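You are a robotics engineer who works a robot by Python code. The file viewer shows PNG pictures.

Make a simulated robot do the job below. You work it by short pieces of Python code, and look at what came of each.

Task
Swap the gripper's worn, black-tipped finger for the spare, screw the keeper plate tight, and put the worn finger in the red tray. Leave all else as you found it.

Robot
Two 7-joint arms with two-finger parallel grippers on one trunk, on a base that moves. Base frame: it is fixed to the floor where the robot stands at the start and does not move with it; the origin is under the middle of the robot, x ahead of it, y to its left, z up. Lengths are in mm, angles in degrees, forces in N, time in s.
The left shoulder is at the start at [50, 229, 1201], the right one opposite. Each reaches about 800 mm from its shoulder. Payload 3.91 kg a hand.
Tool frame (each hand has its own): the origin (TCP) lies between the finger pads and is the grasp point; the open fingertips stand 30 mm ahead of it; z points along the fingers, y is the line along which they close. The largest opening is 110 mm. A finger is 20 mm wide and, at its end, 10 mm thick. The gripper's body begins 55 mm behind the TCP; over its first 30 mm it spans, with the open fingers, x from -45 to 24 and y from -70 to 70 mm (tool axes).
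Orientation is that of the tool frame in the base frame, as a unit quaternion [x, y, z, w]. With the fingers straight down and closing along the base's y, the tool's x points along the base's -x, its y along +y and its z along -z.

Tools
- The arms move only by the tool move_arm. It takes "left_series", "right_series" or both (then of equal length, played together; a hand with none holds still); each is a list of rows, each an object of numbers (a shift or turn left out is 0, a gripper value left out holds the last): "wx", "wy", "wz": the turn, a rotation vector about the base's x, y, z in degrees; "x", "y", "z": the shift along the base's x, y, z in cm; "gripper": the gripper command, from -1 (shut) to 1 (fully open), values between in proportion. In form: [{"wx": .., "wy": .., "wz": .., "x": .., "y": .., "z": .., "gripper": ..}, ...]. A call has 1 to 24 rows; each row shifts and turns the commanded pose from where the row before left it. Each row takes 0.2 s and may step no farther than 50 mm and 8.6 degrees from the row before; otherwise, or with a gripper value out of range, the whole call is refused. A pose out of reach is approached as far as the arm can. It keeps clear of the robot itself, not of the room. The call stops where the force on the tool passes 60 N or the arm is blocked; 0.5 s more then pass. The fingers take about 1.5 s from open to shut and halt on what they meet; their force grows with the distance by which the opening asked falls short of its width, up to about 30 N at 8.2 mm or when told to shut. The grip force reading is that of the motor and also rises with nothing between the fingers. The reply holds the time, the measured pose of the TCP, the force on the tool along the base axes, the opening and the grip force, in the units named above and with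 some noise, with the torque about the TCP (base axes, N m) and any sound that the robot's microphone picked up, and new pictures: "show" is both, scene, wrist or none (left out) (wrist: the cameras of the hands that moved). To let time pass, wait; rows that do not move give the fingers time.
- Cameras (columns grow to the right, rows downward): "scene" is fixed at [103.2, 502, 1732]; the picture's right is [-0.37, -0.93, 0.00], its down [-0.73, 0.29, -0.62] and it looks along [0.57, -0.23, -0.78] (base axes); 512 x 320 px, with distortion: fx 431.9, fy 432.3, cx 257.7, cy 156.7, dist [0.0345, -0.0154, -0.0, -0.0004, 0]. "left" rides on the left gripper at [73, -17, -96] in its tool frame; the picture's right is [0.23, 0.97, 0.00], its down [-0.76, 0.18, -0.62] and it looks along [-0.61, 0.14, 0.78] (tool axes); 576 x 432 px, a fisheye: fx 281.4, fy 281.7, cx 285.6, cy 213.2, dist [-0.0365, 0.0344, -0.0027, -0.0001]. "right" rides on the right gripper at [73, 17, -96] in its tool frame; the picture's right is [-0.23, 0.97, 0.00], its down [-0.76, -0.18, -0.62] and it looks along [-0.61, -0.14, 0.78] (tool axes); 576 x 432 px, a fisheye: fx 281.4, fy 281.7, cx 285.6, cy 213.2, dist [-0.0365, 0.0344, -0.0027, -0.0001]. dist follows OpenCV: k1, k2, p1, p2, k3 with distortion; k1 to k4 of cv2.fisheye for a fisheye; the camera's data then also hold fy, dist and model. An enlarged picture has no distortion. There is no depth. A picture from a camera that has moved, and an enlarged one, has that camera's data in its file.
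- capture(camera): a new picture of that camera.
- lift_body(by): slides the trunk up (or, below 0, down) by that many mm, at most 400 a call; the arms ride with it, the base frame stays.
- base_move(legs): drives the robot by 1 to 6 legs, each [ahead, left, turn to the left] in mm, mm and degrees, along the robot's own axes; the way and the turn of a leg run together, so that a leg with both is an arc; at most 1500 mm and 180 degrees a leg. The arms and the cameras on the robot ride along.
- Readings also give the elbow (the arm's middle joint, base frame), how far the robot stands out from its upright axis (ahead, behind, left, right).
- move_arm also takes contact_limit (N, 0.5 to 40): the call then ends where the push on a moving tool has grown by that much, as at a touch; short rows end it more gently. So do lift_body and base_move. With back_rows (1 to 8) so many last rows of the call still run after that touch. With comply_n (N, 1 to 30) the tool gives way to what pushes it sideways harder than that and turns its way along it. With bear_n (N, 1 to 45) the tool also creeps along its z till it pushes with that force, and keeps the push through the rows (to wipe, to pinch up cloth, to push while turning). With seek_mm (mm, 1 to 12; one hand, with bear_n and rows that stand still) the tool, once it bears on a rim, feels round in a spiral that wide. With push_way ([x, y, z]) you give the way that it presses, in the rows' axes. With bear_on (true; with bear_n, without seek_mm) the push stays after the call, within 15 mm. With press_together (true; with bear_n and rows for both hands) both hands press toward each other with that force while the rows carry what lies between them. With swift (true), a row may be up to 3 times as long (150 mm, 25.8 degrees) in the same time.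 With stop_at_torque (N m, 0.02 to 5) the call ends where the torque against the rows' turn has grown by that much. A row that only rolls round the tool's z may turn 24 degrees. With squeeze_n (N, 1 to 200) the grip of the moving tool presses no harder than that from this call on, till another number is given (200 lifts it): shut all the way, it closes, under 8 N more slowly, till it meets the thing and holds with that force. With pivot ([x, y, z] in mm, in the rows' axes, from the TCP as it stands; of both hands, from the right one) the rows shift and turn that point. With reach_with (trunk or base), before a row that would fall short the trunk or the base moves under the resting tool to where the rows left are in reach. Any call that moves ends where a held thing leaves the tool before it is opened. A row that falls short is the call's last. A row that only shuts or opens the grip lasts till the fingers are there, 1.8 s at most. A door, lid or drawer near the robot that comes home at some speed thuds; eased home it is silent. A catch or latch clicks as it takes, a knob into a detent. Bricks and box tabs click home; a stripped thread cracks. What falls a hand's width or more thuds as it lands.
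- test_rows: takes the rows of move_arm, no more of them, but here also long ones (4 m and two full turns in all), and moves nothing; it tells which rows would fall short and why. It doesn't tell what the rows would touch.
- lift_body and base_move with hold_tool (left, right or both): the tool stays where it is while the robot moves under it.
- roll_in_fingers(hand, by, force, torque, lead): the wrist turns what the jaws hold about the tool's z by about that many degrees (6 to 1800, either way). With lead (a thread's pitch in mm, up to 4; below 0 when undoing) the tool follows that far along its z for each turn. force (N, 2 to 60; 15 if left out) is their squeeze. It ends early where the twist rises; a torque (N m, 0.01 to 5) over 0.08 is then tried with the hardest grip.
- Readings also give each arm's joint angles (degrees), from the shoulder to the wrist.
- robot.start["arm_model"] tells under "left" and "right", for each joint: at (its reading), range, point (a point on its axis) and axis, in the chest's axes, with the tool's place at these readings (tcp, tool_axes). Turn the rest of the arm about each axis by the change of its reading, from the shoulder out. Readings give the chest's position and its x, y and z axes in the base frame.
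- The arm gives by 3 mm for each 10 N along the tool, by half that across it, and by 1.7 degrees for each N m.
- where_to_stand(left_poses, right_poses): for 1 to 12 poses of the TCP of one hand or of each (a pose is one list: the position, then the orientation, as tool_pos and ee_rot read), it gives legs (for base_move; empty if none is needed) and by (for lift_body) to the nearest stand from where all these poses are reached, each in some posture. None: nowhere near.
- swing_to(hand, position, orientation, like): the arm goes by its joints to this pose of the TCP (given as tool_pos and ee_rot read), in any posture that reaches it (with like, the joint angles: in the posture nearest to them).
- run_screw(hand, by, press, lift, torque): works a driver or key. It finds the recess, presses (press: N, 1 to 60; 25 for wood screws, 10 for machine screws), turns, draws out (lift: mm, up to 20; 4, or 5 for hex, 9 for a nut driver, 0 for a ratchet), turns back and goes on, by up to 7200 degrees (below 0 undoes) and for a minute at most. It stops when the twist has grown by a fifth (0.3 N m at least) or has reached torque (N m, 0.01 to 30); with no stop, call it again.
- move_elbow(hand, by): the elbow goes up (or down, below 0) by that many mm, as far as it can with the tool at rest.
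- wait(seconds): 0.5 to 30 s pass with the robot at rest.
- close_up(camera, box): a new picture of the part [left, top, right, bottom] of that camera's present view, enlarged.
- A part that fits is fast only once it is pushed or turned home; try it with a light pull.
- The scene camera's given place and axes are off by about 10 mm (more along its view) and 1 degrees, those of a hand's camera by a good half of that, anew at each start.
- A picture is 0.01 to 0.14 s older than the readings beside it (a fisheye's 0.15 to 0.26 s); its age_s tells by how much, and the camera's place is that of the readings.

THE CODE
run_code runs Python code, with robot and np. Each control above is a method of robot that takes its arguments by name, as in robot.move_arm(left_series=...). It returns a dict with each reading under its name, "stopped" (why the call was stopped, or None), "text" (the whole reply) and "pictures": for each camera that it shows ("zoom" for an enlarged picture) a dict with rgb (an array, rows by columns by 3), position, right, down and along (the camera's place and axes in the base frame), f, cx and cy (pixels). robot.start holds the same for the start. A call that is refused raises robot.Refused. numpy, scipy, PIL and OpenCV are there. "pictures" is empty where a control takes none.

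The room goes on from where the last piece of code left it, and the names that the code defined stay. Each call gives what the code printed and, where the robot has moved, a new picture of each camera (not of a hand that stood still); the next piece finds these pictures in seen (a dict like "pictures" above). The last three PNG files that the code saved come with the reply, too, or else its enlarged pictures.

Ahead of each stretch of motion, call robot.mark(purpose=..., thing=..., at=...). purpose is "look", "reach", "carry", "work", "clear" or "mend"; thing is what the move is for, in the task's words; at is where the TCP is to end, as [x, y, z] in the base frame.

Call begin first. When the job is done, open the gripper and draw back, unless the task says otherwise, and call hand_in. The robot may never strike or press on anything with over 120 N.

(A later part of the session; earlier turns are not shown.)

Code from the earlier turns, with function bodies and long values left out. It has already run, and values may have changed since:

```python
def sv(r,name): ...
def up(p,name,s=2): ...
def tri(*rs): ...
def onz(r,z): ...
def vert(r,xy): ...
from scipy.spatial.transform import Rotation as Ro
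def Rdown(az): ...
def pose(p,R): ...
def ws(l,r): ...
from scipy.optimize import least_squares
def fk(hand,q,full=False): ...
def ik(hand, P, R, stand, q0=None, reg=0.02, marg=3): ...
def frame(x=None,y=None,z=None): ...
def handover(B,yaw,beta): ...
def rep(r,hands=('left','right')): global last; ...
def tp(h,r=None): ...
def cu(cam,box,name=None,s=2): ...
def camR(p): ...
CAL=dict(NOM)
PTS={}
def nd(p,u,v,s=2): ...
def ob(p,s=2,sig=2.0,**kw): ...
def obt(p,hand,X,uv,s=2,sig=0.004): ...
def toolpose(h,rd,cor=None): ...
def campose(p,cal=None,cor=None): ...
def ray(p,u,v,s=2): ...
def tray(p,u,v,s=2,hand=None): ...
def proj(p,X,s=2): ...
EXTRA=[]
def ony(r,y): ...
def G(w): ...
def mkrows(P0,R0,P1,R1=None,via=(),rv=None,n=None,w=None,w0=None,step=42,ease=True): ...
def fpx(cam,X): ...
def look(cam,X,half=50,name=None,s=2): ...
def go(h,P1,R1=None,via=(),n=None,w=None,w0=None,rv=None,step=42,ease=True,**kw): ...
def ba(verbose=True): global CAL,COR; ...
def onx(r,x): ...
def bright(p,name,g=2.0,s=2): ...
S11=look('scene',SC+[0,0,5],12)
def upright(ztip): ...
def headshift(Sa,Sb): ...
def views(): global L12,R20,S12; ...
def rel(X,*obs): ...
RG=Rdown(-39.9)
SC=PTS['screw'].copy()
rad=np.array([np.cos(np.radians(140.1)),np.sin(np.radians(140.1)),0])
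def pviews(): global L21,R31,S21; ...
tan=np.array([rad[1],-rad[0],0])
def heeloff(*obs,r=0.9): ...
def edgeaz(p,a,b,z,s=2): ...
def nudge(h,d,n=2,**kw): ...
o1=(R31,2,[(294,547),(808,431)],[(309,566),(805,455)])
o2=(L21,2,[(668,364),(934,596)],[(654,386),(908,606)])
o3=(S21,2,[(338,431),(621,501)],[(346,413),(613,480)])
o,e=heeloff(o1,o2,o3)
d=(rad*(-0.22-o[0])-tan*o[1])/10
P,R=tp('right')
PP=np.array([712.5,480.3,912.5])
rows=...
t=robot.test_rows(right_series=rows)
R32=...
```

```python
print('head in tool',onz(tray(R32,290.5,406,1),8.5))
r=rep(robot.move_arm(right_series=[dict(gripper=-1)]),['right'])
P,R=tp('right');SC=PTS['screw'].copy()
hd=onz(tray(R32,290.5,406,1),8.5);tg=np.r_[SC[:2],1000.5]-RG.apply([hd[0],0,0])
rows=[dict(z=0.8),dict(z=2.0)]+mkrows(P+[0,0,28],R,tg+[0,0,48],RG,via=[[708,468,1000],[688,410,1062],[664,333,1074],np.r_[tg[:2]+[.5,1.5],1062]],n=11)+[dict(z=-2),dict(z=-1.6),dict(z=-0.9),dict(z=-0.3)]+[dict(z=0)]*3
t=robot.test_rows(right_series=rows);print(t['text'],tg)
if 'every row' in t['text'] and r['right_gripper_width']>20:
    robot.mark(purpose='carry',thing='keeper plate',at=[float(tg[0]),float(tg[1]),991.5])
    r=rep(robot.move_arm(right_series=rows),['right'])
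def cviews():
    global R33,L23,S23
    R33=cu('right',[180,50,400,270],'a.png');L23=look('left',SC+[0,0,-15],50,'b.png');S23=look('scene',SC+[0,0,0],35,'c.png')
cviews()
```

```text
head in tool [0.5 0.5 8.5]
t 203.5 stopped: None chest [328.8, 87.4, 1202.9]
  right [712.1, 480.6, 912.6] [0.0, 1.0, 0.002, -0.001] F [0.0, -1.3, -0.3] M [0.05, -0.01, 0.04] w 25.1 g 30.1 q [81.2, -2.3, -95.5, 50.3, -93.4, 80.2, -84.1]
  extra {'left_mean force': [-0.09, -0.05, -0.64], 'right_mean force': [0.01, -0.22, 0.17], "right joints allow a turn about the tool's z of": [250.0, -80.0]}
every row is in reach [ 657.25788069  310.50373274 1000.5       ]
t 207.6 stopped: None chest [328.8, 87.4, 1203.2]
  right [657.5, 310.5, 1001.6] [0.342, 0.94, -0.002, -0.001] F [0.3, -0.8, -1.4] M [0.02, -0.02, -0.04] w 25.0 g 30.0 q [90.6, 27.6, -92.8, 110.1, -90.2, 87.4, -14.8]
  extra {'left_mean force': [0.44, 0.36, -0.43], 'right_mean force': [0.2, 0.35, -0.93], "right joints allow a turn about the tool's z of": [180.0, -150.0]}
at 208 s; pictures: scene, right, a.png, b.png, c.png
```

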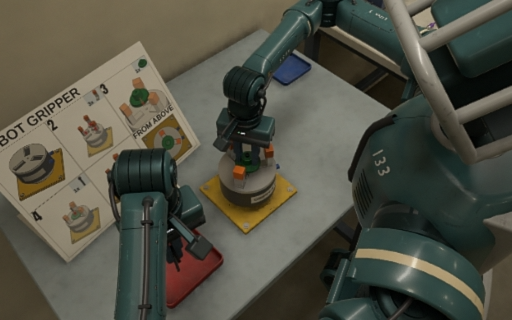

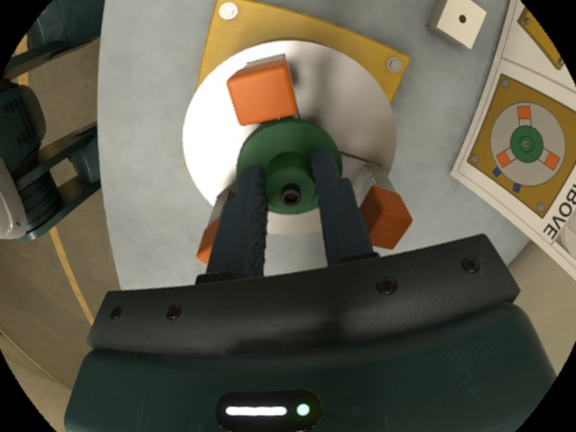

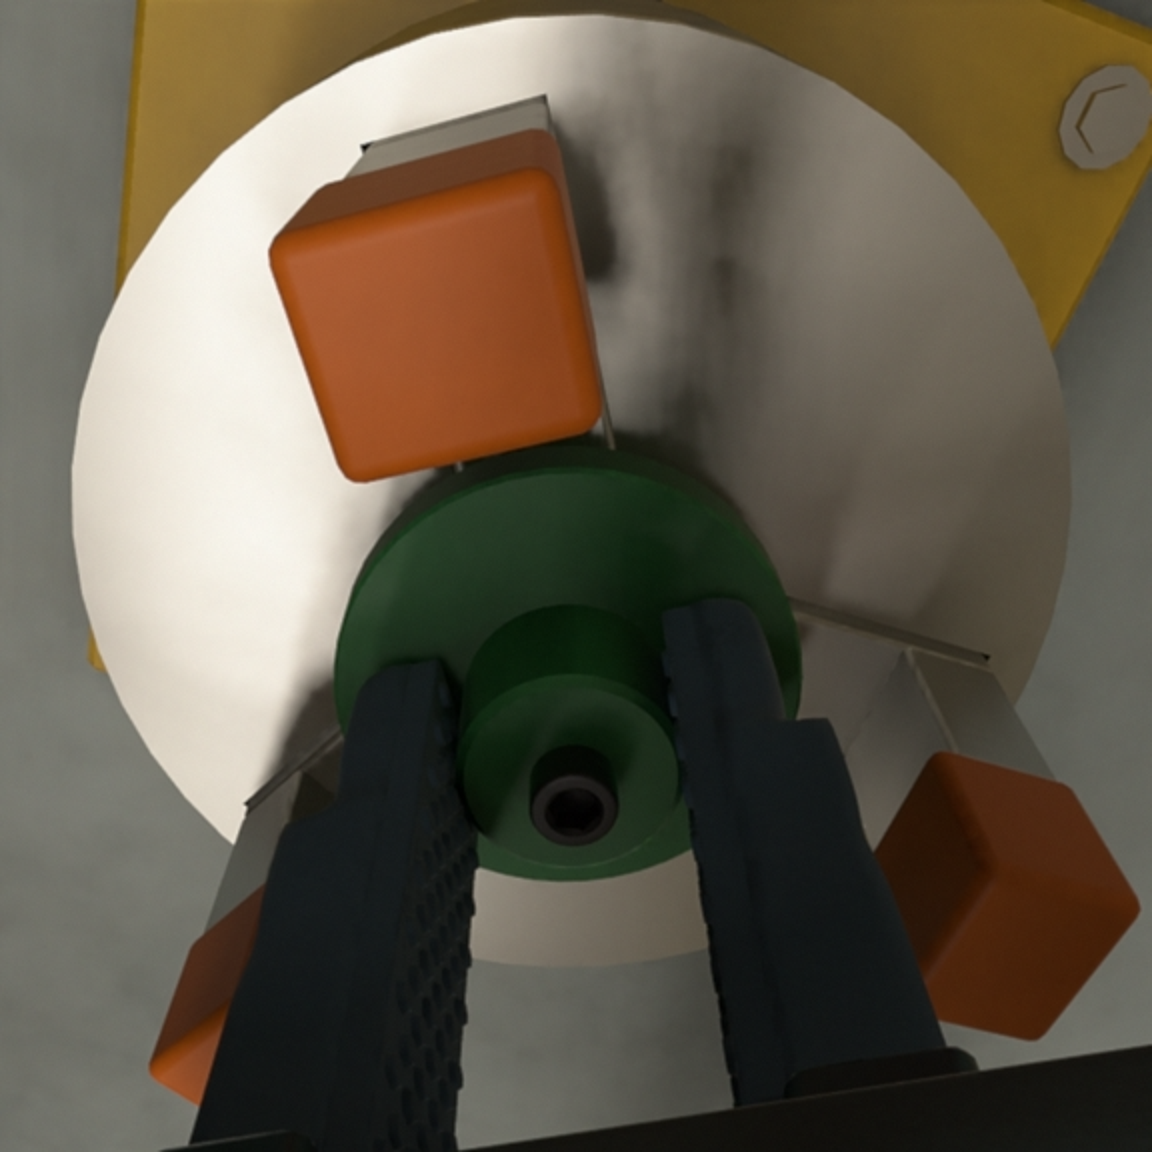

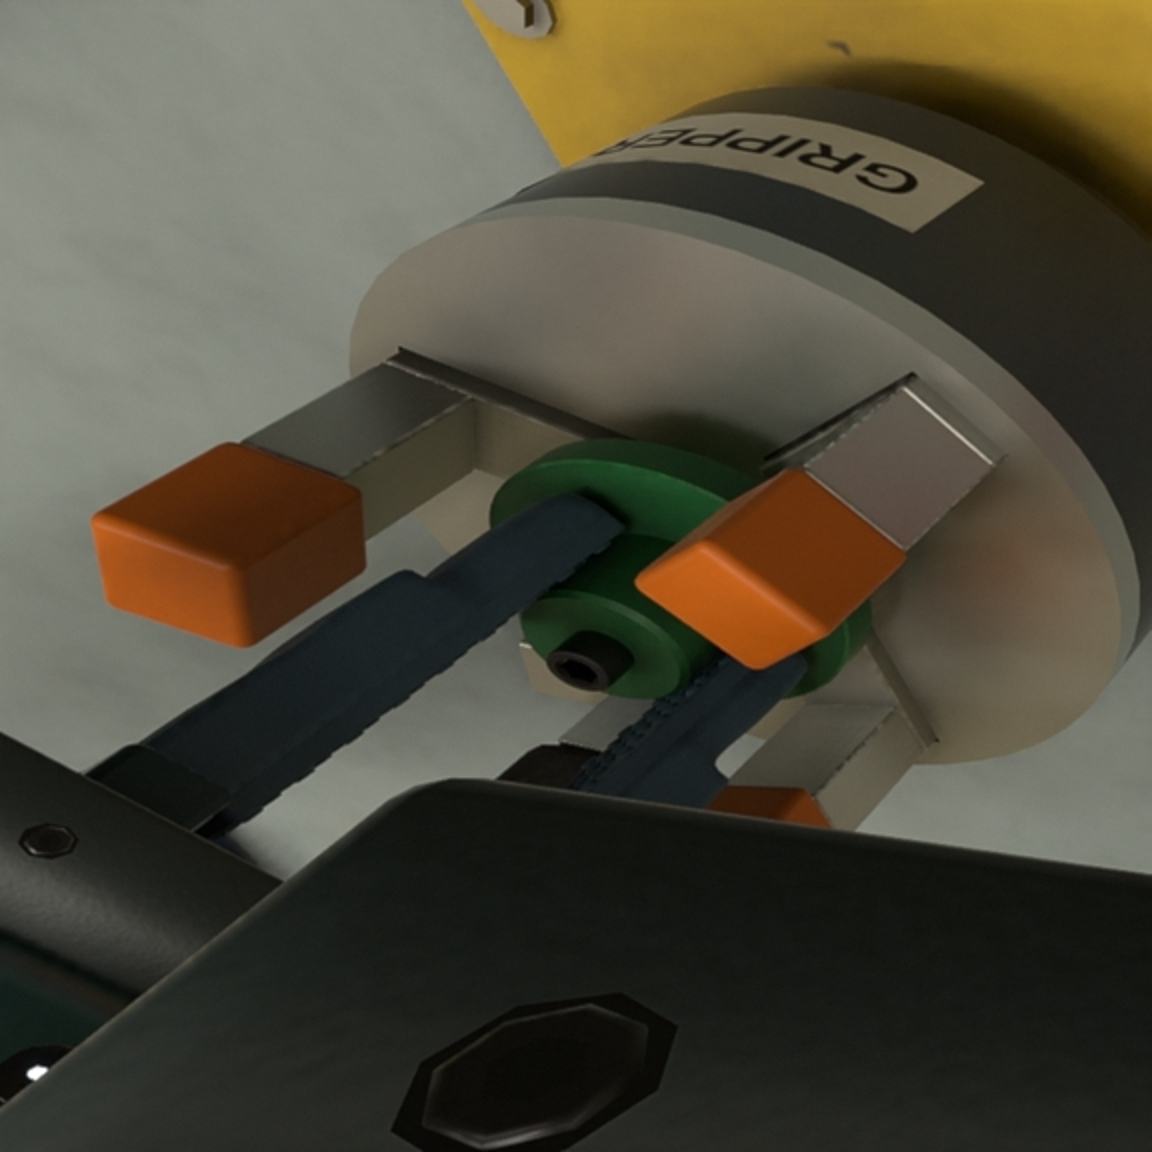

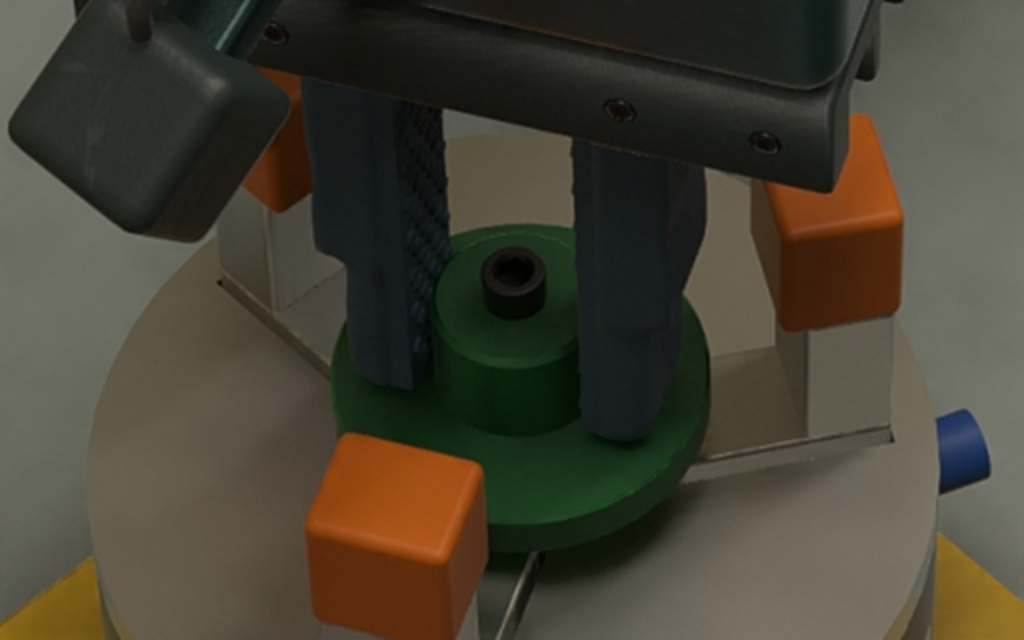

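```python
ob(R33,s3=(575,808),pW1=(360,146),pW2=(547,94),pA=(991,656),pB=(244,804),bBL=(1107,117))
ob(L23,sig=2.5,s3=(580,671),pW1=(913,372),pW2=(1008,456),pB=(400,346),pA=(939,741))
ob(S23,sig=1.5,s3=(513.5,271))
EXTRA.append(lambda p:np.r_[(p['s2']-p['screw'])[:2]/0.1,(p['th']-p['screw'])[:2]/0.1,(p['s2'][2]-p['screw'][2]-4.7)/0.2,(p['th'][2]-p['pW1'][2])/.1])
ba(['s3','s2','screw','th'])
SC=PTS['screw'].copy();off=PTS['s3']-SC;print(off.round(2))
r=nudge('right',[-off[0],-off[1],-1.5])
cviews()
```

```text
scene [ 2.5 10.7 -4.1 -0.3  5.  20.7] +- [1.7 1.5 1.9 2.  1.5 1.5]
left [-10.1   1.7   9.4  -2.2  12.3  -1.7] +- [0.4 0.4 0.5 1.7 1.4 1.3]
right [-0.2 -2.4 -1.5  5.5  0.6 -0.4] +- [0.4 0.3 0.5 1.5 1.3 1.4]
rms 0.55 []
s2 [656.9 310.9 988. ] [0.3 0.3 0.4]
s3 [658.4 309.1 992.1] [0.6 0.5 0.9]
screw [656.9 310.9 983.2] [0.3 0.3 0.4]
th [656.9 310.9 948.2] [0.3 0.3 0.4]
('left', 207.6) [-0.  -0.2  0.1 -0.4 -0.1 -0.3]
('right', 207.6) [-0.  -0.7  0.1  0.3 -0.2 -0.3]
[ 1.53 -1.82  8.86]
t 208.7 stopped: None chest [328.8, 87.4, 1203.2]
  right [656.1, 311.6, 997.7] [0.342, 0.94, -0.002, -0.001] F [0.0, -0.2, -1.2] M [-0.02, 0.03, 0.0] w 25.0 g 30.1 q [90.4, 27.1, -93.0, 109.8, -90.5, 87.2, -14.7]
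  extra {'left_mean force': [0.05, 0.35, -0.19], 'right_mean force': [-0.52, 0.46, -0.96], "right joints allow a turn about the tool's z of": [180.0, -150.0]}
at 209 s; pictures: scene, a.png, b.png, c.png
```

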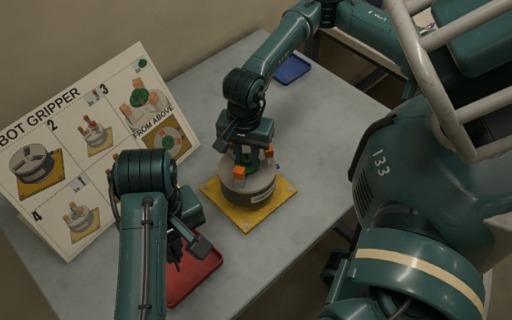

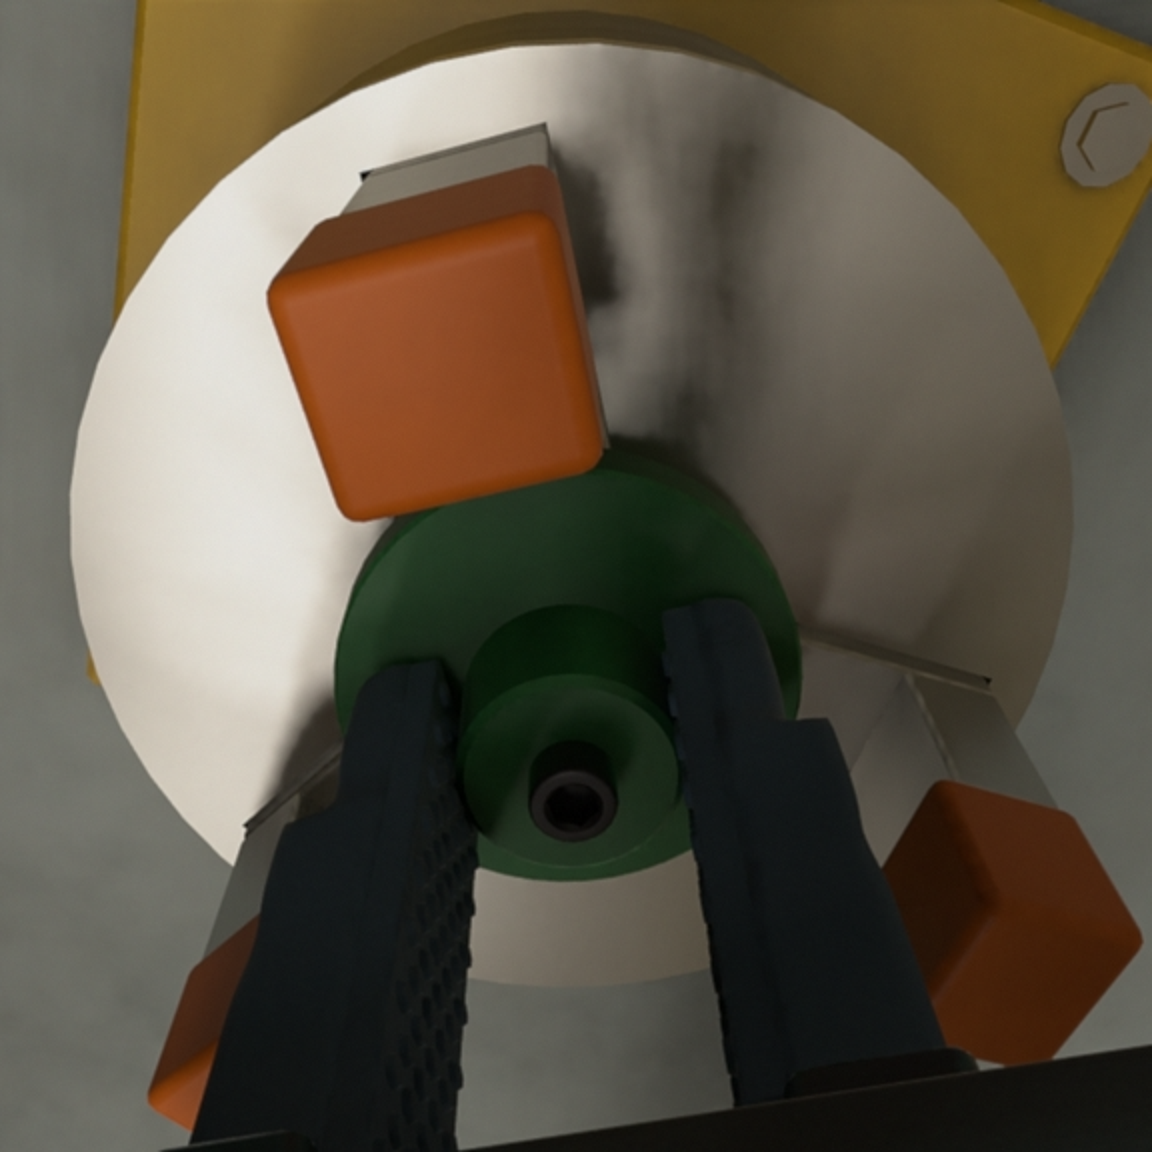

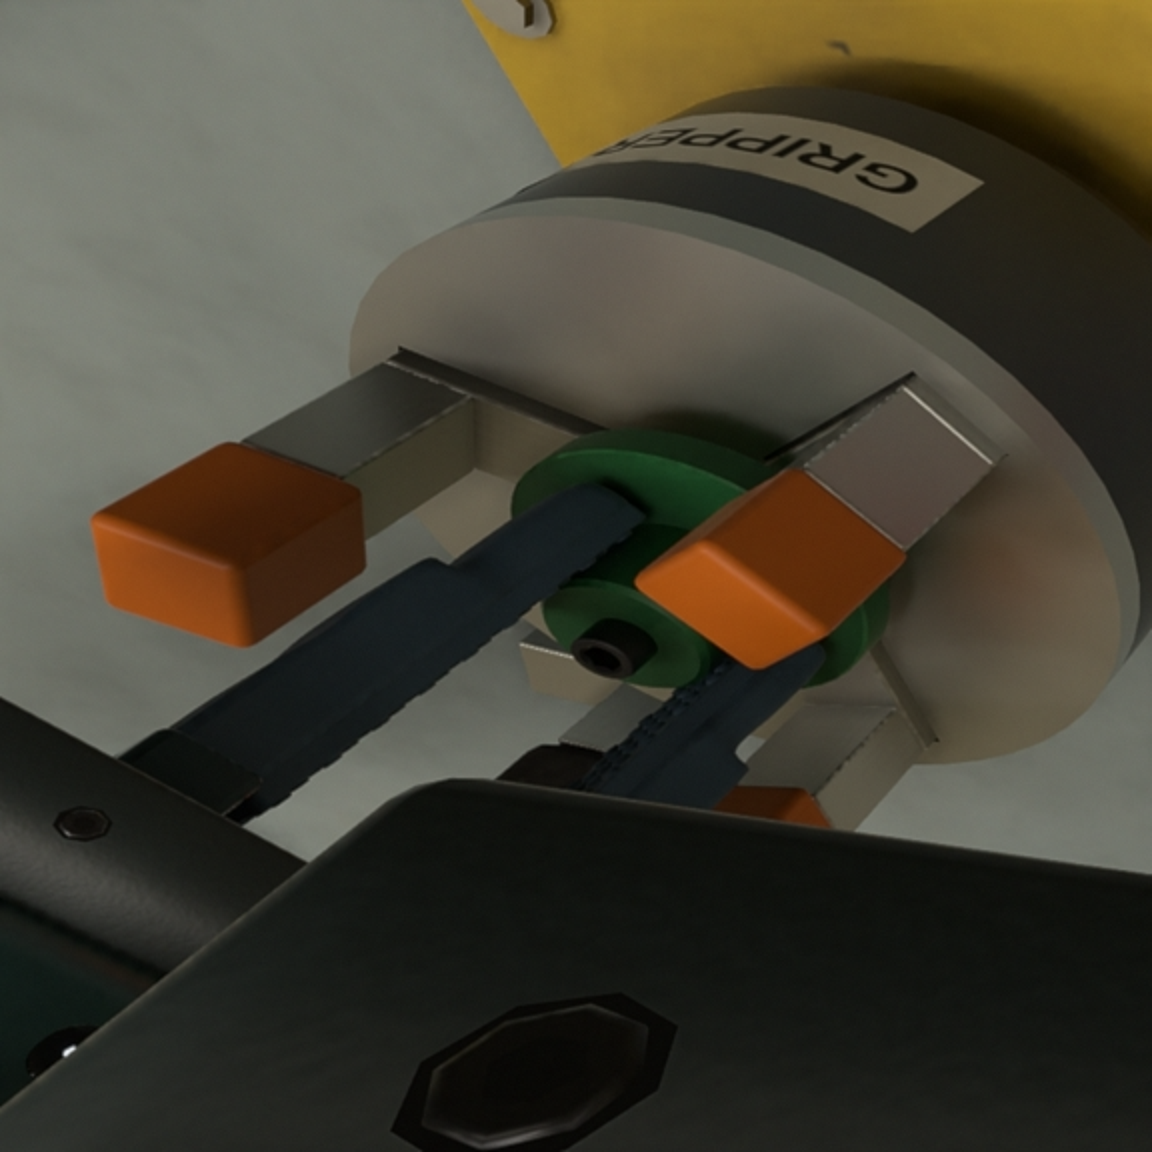

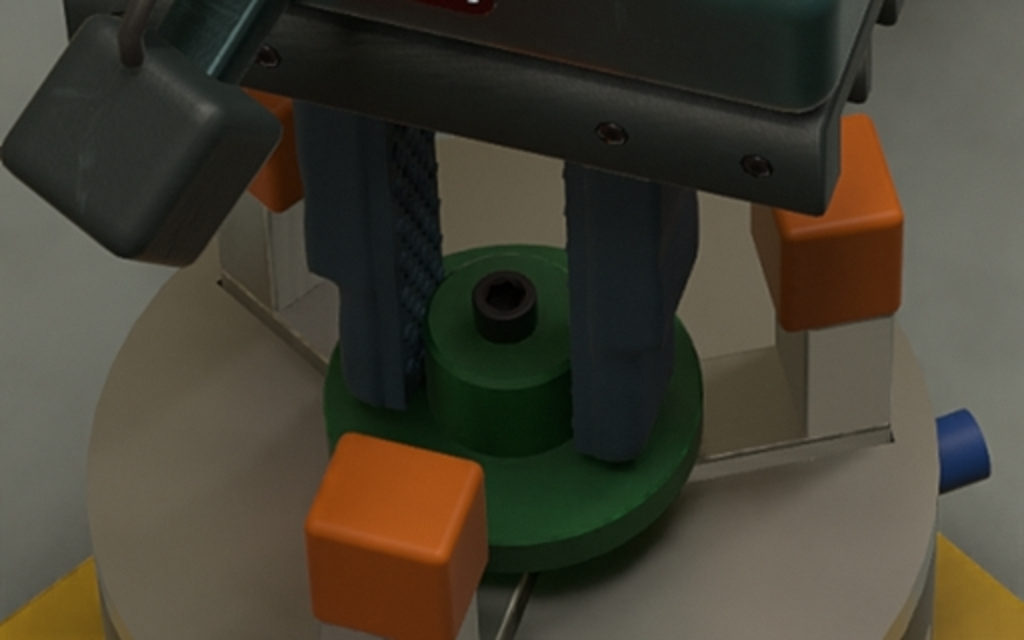

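```python
r=rep(robot.move_arm(right_series=[dict(x=0.015,y=0.02,z=-0.1)]*2+[dict(z=-0.12)]*7,contact_limit=4),['right'])
cviews()
S24=look('scene',SC+[0,0,5],12);bright(S24,'c.png',1.6);print(headshift(S11,S24),S24['cx'],S11['cx'],S24['cy'],S11['cy'])
```

```text
t 210.7 stopped: stopped in row 7 (right hand): the force on the tool changed by as much as was asked; the commanded pose now lies on the row's line, as far along as the tool got chest [328.8, 87.4, 1203.2]
  right [656.3, 311.6, 993.5] [0.342, 0.94, -0.001, 0.0] F [0.1, -0.4, -0.5] M [0.0, -0.03, -0.04] w 25.0 g 29.8 q [89.8, 27.0, -93.5, 109.6, -91.3, 86.7, -14.7]
  extra {"right joints allow a turn about the tool's z of": [180.0, -150.0], 'stopped in row 7 (right hand)': "the force on the tool changed by as much as was asked; the commanded pose now lies on the row's line, as far along as the tool got"}
(0.91, -1.6, np.float64(5.0)) 423.6 423.6 163.1 163.1
at 211 s; pictures: scene, right, a.png, b.png, c.png
```

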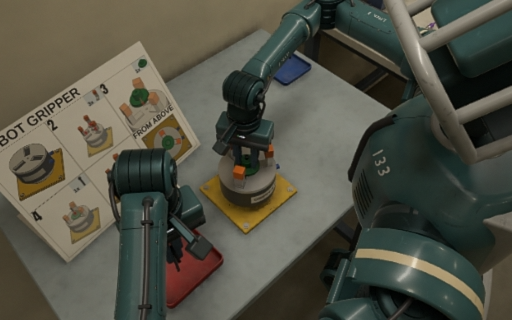

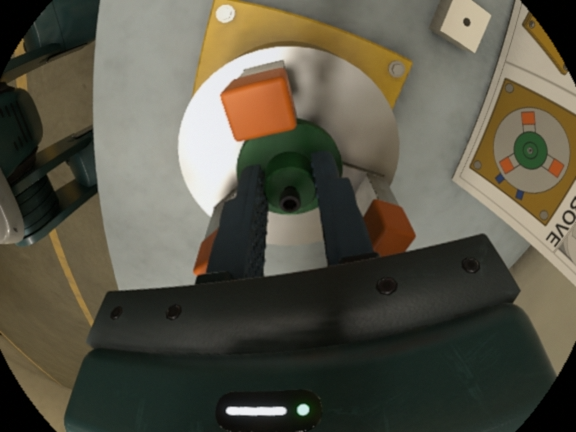

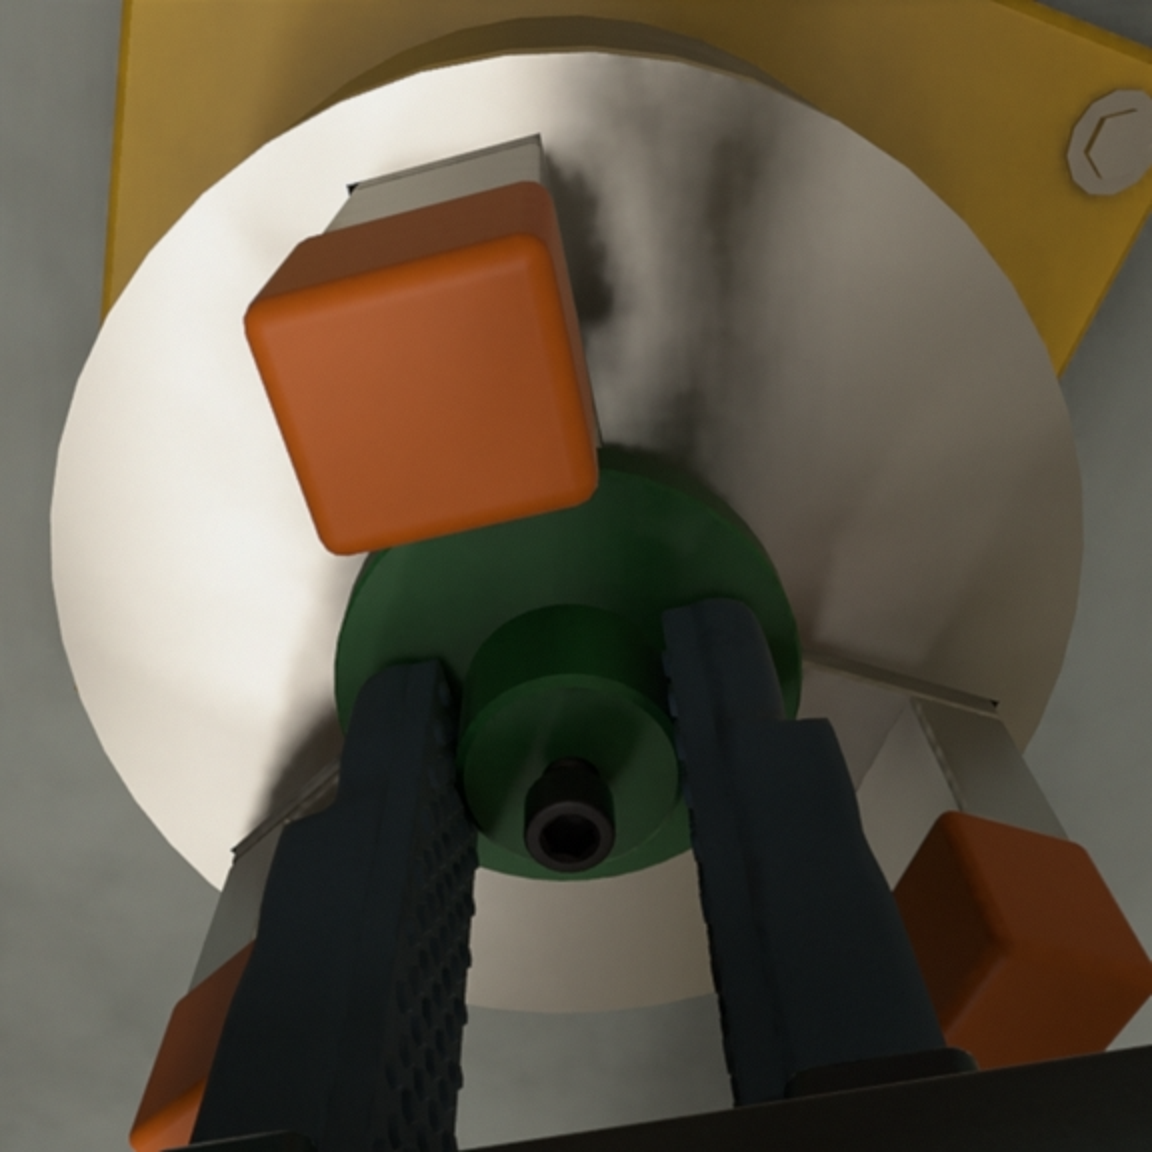

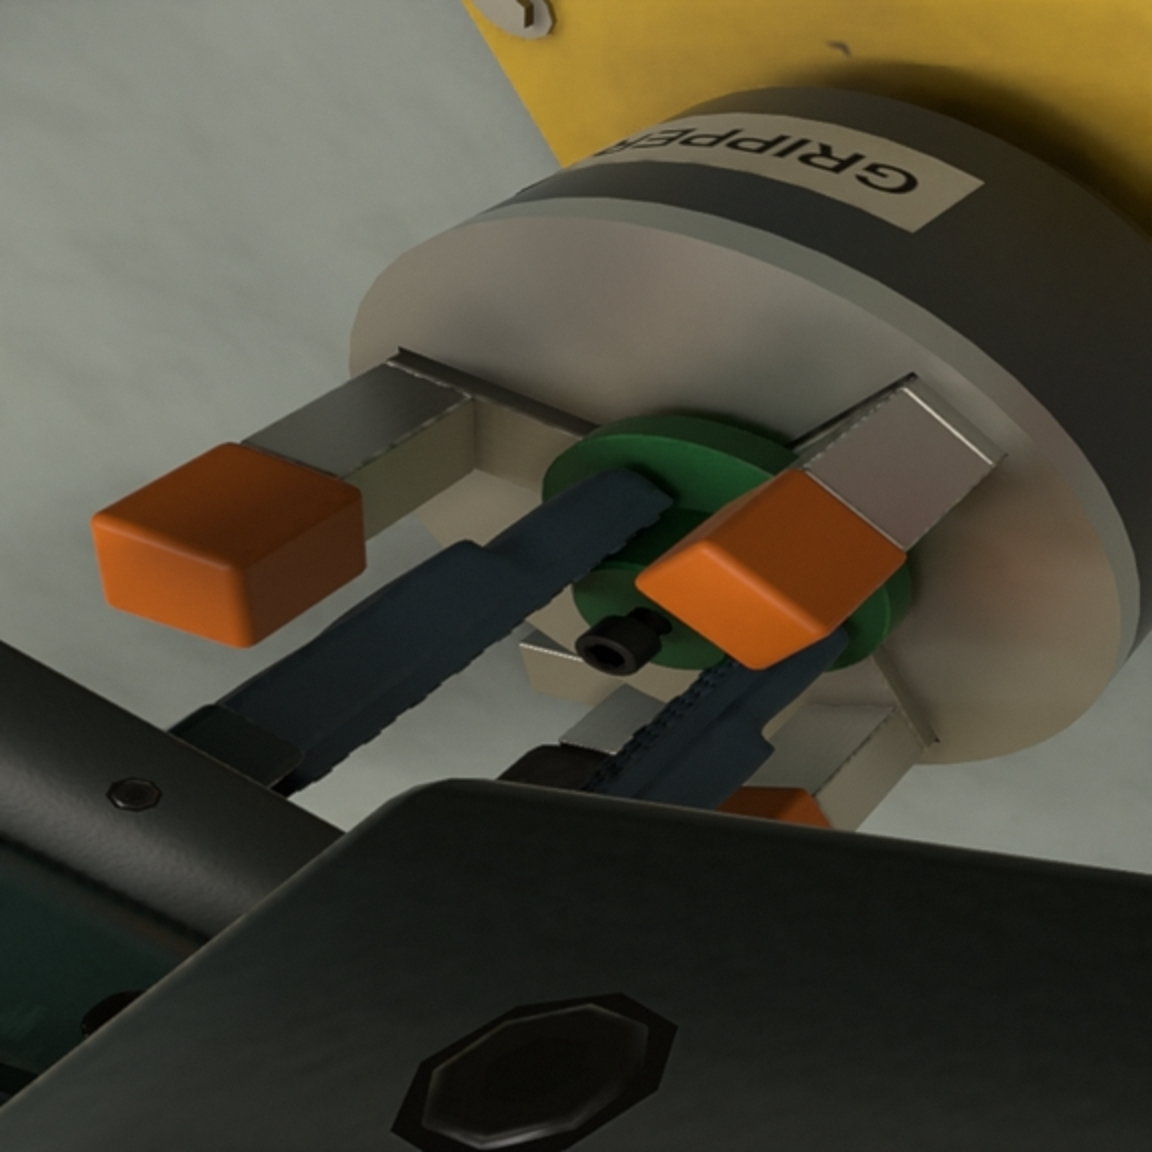

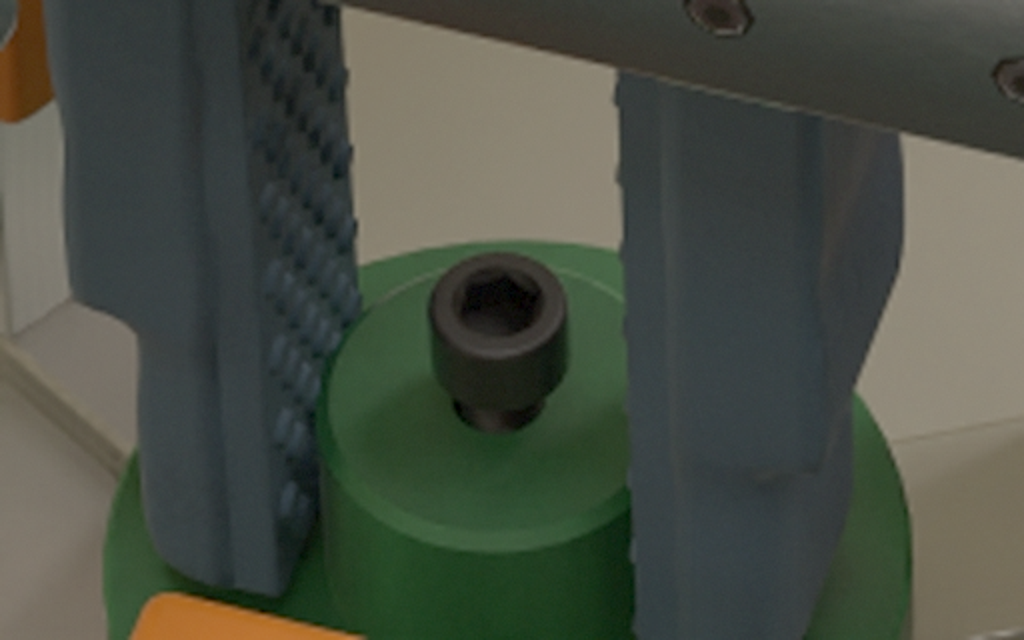

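```python
robot.mark(purpose='reach',thing='keeper plate screw',at=[657,311,1013.5])
r=rep(robot.move_arm(right_series=[dict(gripper=G(33))]),['right'])
r=rep(robot.move_arm(right_series=[dict(z=0.6),dict(z=0.8),dict(z=0.5),dict(z=0.17),dict(z=0),dict(gripper=G(18))]),['right'])
cviews()
```

```text
t 211.3 stopped: None chest [328.8, 87.4, 1203.2]
  right [656.3, 311.6, 993.5] [0.342, 0.94, -0.001, 0.0] F [0.3, -0.4, -0.2] M [-0.02, 0.01, -0.02] w 33.1 g 0.0 q [89.8, 27.0, -93.5, 109.6, -91.3, 86.7, -14.7]
  extra {'left_mean force': [-0.25, 0.0, -0.34], 'right_mean force': [-0.04, 0.01, -0.21], "right joints allow a turn about the tool's z of": [180.0, -150.0]}
t 212.8 stopped: None chest [328.8, 87.4, 1203.2]
  right [657.0, 312.4, 1012.6] [0.342, 0.94, -0.001, 0.0] F [-0.2, 0.0, -0.9] M [0.02, 0.02, 0.04] w 18.2 g 0.0 q [91.6, 27.0, -91.7, 109.6, -88.9, 88.6, -14.8]
  extra {'left_mean force': [0.2, -0.1, -0.03], 'right_mean force': [0.1, 0.1, -0.05], "right joints allow a turn about the tool's z of": [180.0, -150.0]}
at 213 s; pictures: scene, right, a.png, b.png, c.png
```

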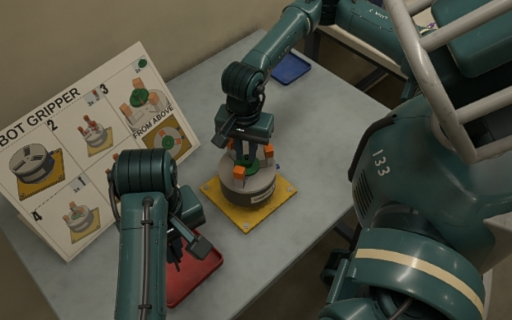

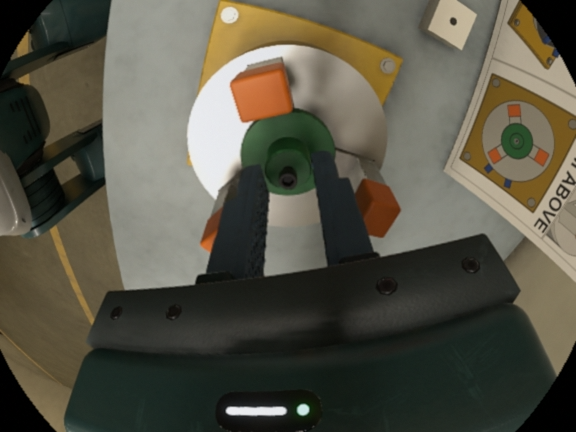

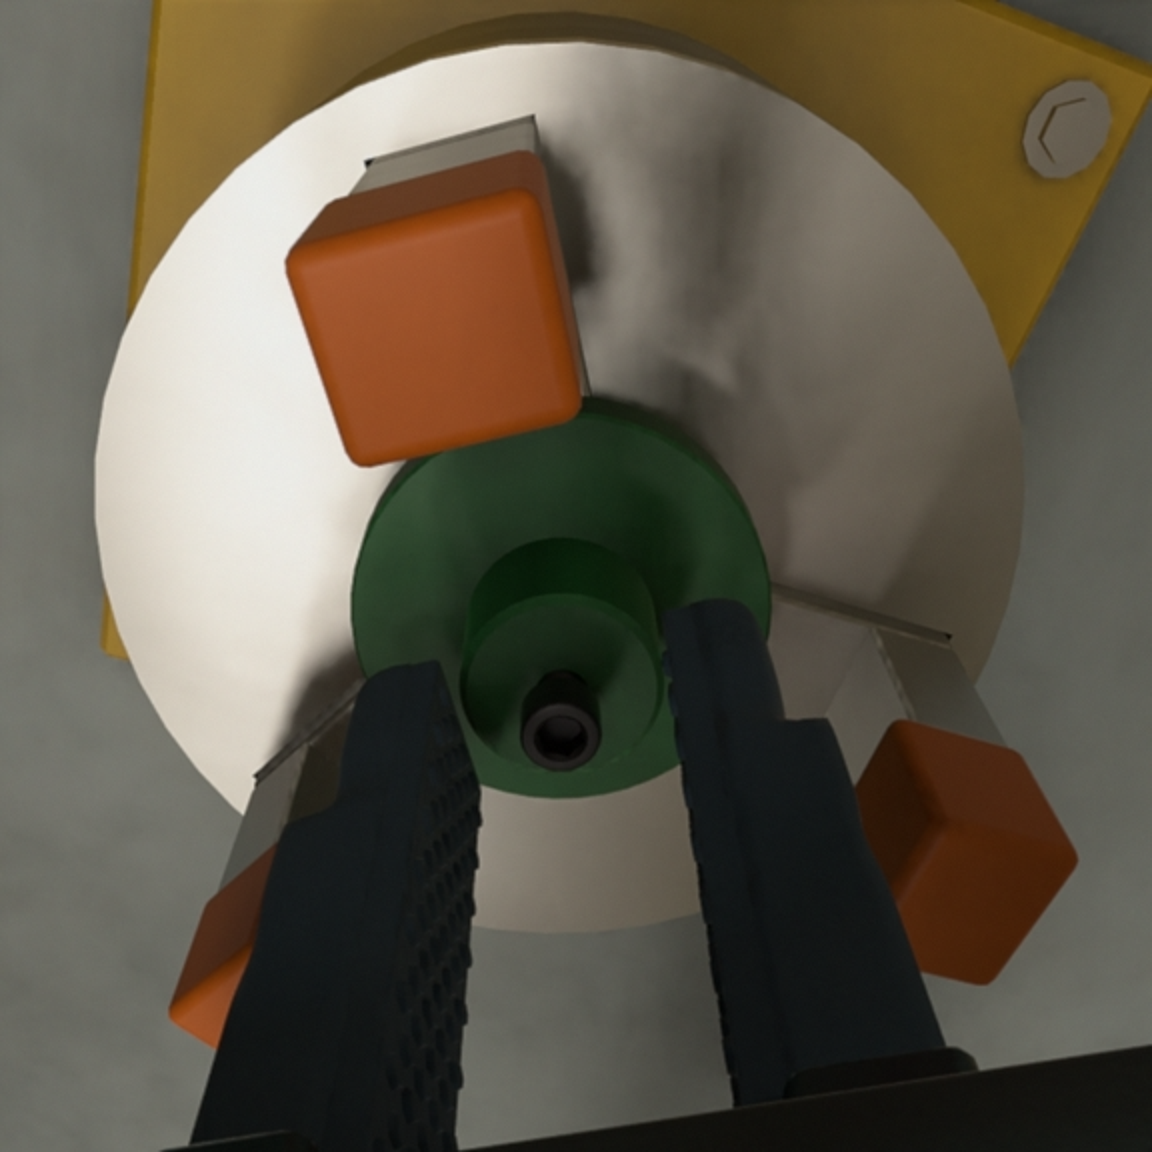

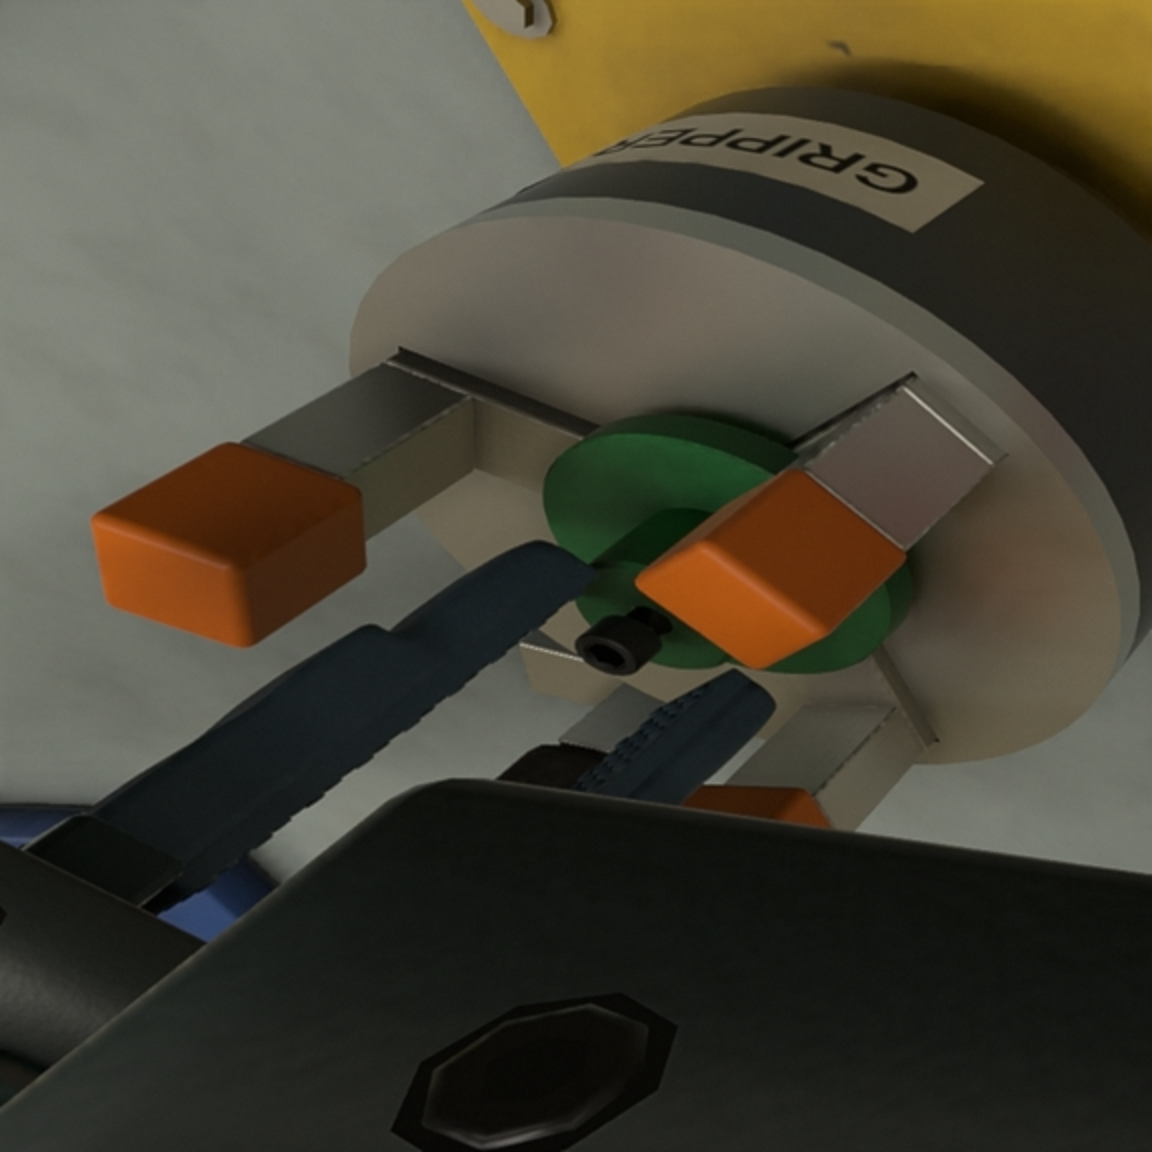

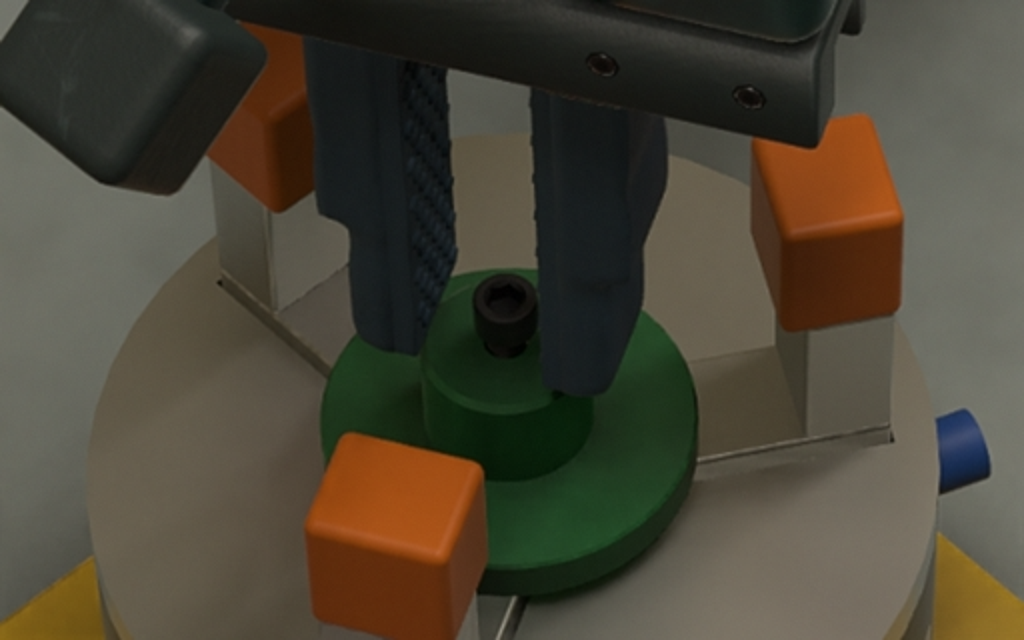

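```python
def locate(h,obs):
    # small shift/turn of the hand that best explains known points; obs=(pic,X,uv)
    P,R=tp(h);c,Rc=CAL[h]
    def f(x):
        Rt=Ro.from_rotvec(x[3:]/1000)*R;o=P+x[:3]+Rt.apply(c);res=[x[:3]/0.8,x[3:]/1.5]
        for p,X,uv in obs:
            e=(Rt*Rc).inv().apply(X-o);res.append((e/np.linalg.norm(e)-nd(p,*uv))/0.0012)
        return np.concatenate(res)
    x=least_squares(f,np.zeros(6)).x;return P+x[:3],Ro.from_rotvec(x[3:]/1000)*R
HT=SC+[0,0,5]
P,R=locate('right',[(R33,HT,(561,736)),(R33,PTS['pW1'],(364,161)),(R33,PTS['pW2'],(535,114)),(R33,PTS['pA'],(953,636)),(R33,PTS['pB'],(254,777)),(R33,PTS['bBL'],(1067,129))])
o=R.inv().apply(HT-P);print('head in tool',o.round(2))
d=HT-R.apply([0,0,25.3])-P;print(d.round(2))
robot.mark(purpose='work',thing='keeper plate screw',at=[657,311,1008.5])
r=rep(robot.move_arm(right_series=[dict(x=float(d[0]/10),y=float(d[1]/10),z=float(d[2]/10))]),['right'])
r=rep(robot.roll_in_fingers(hand='right',by=720,force=12,lead=1.0),['right'])
R34=cu('right',[230,120,350,240],'a.png',1);L24=look('left',SC+[0,0,0],25,'b.png',1)
S24=look('scene',SC+[0,0,5],12);bright(S24,'c.png',1.6);print(headshift(S11,S24))
```

```text
head in tool [-1.51 -1.32 25.46]
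[ 0.31 -1.98 -0.16]
t 213.4 stopped: None chest [328.8, 87.4, 1203.2]
  right [658.3, 309.2, 1012.3] [0.342, 0.94, -0.001, -0.001] F [0.1, 0.1, 0.2] M [-0.01, -0.06, 0.0] w 18.2 g 0.1 q [91.6, 27.4, -91.7, 110.0, -88.9, 88.6, -14.8]
  extra {"right joints allow a turn about the tool's z of": [180.0, -150.0]}
t 241.8 stopped: None chest [328.8, 87.4, 1203.2]
  right [657.6, 310.4, 1010.4] [0.35, 0.937, -0.005, -0.005] F [-0.1, 0.5, 0.1] M [0.0, 0.01, 0.04] w 16.6 g 0.1 q [82.9, 27.0, -82.4, 109.5, -93.8, 96.0, -14.5]
  extra {'left_mean force': [0.21, -0.16, 0.03], 'right_mean force': [0.11, 0.03, -0.1], 'fingers rolled': 720.0, 'strokes': 6}
(0.8, -1.1, np.float64(3.0))
at 242 s; pictures: scene, a.png, b.png, c.png
```

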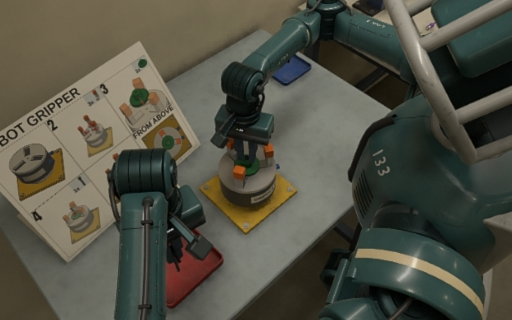

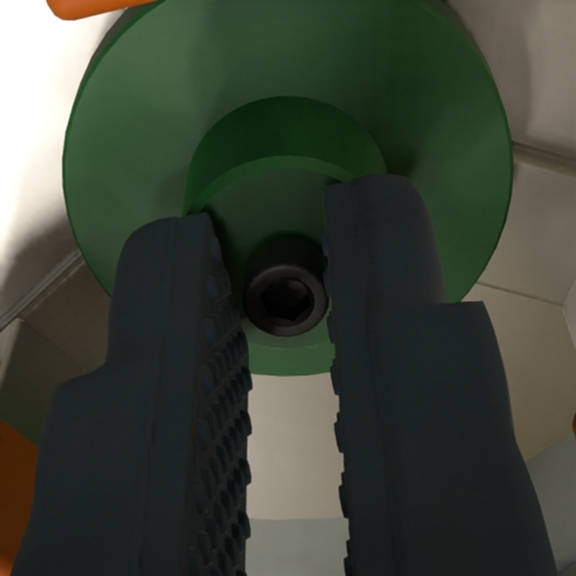

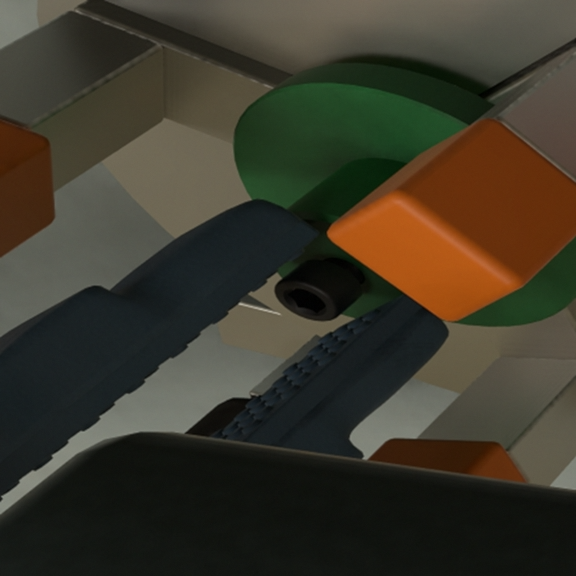

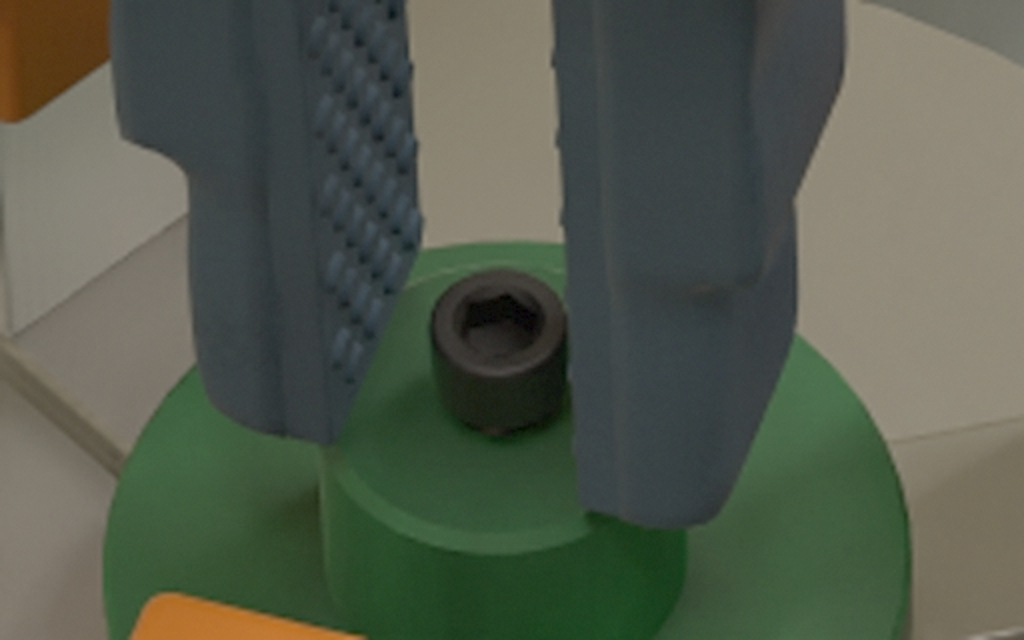

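```python
robot.mark(purpose='work',thing='keeper plate screw',at=[657,311,1007.5])
r=rep(robot.roll_in_fingers(hand='right',by=1260,force=12,lead=1.0),['right'])
R34=cu('right',[265,155,315,205]);bright(R34,'a.png',1.8,2);L24=look('left',SC+[0,0,0],25,'b.png',1)
S24=look('scene',SC+[0,0,5],12);bright(S24,'c.png',1.6);print(headshift(S11,S24))
```

```text
t 311.9 stopped: it turns too hard, or the strokes slip, at about 0.14 N m chest [328.8, 87.4, 1203.2]
  right [658.4, 311.2, 1007.2] [0.545, 0.838, -0.003, -0.007] F [-0.2, -1.0, 0.3] M [0.04, 0.01, 0.02] w 16.4 g 0.0 q [78.4, 26.7, -78.0, 109.8, -96.9, 99.3, 10.1]
  extra {'left_mean force': [0.01, -0.1, -0.44], 'right_mean force': [-0.14, -0.13, -0.2], 'fingers rolled': 1084.0, 'strokes': 14}
(0.39, -34.6, np.float64(0.3))
at 312 s; pictures: scene, right, a.png, b.png, c.png
```

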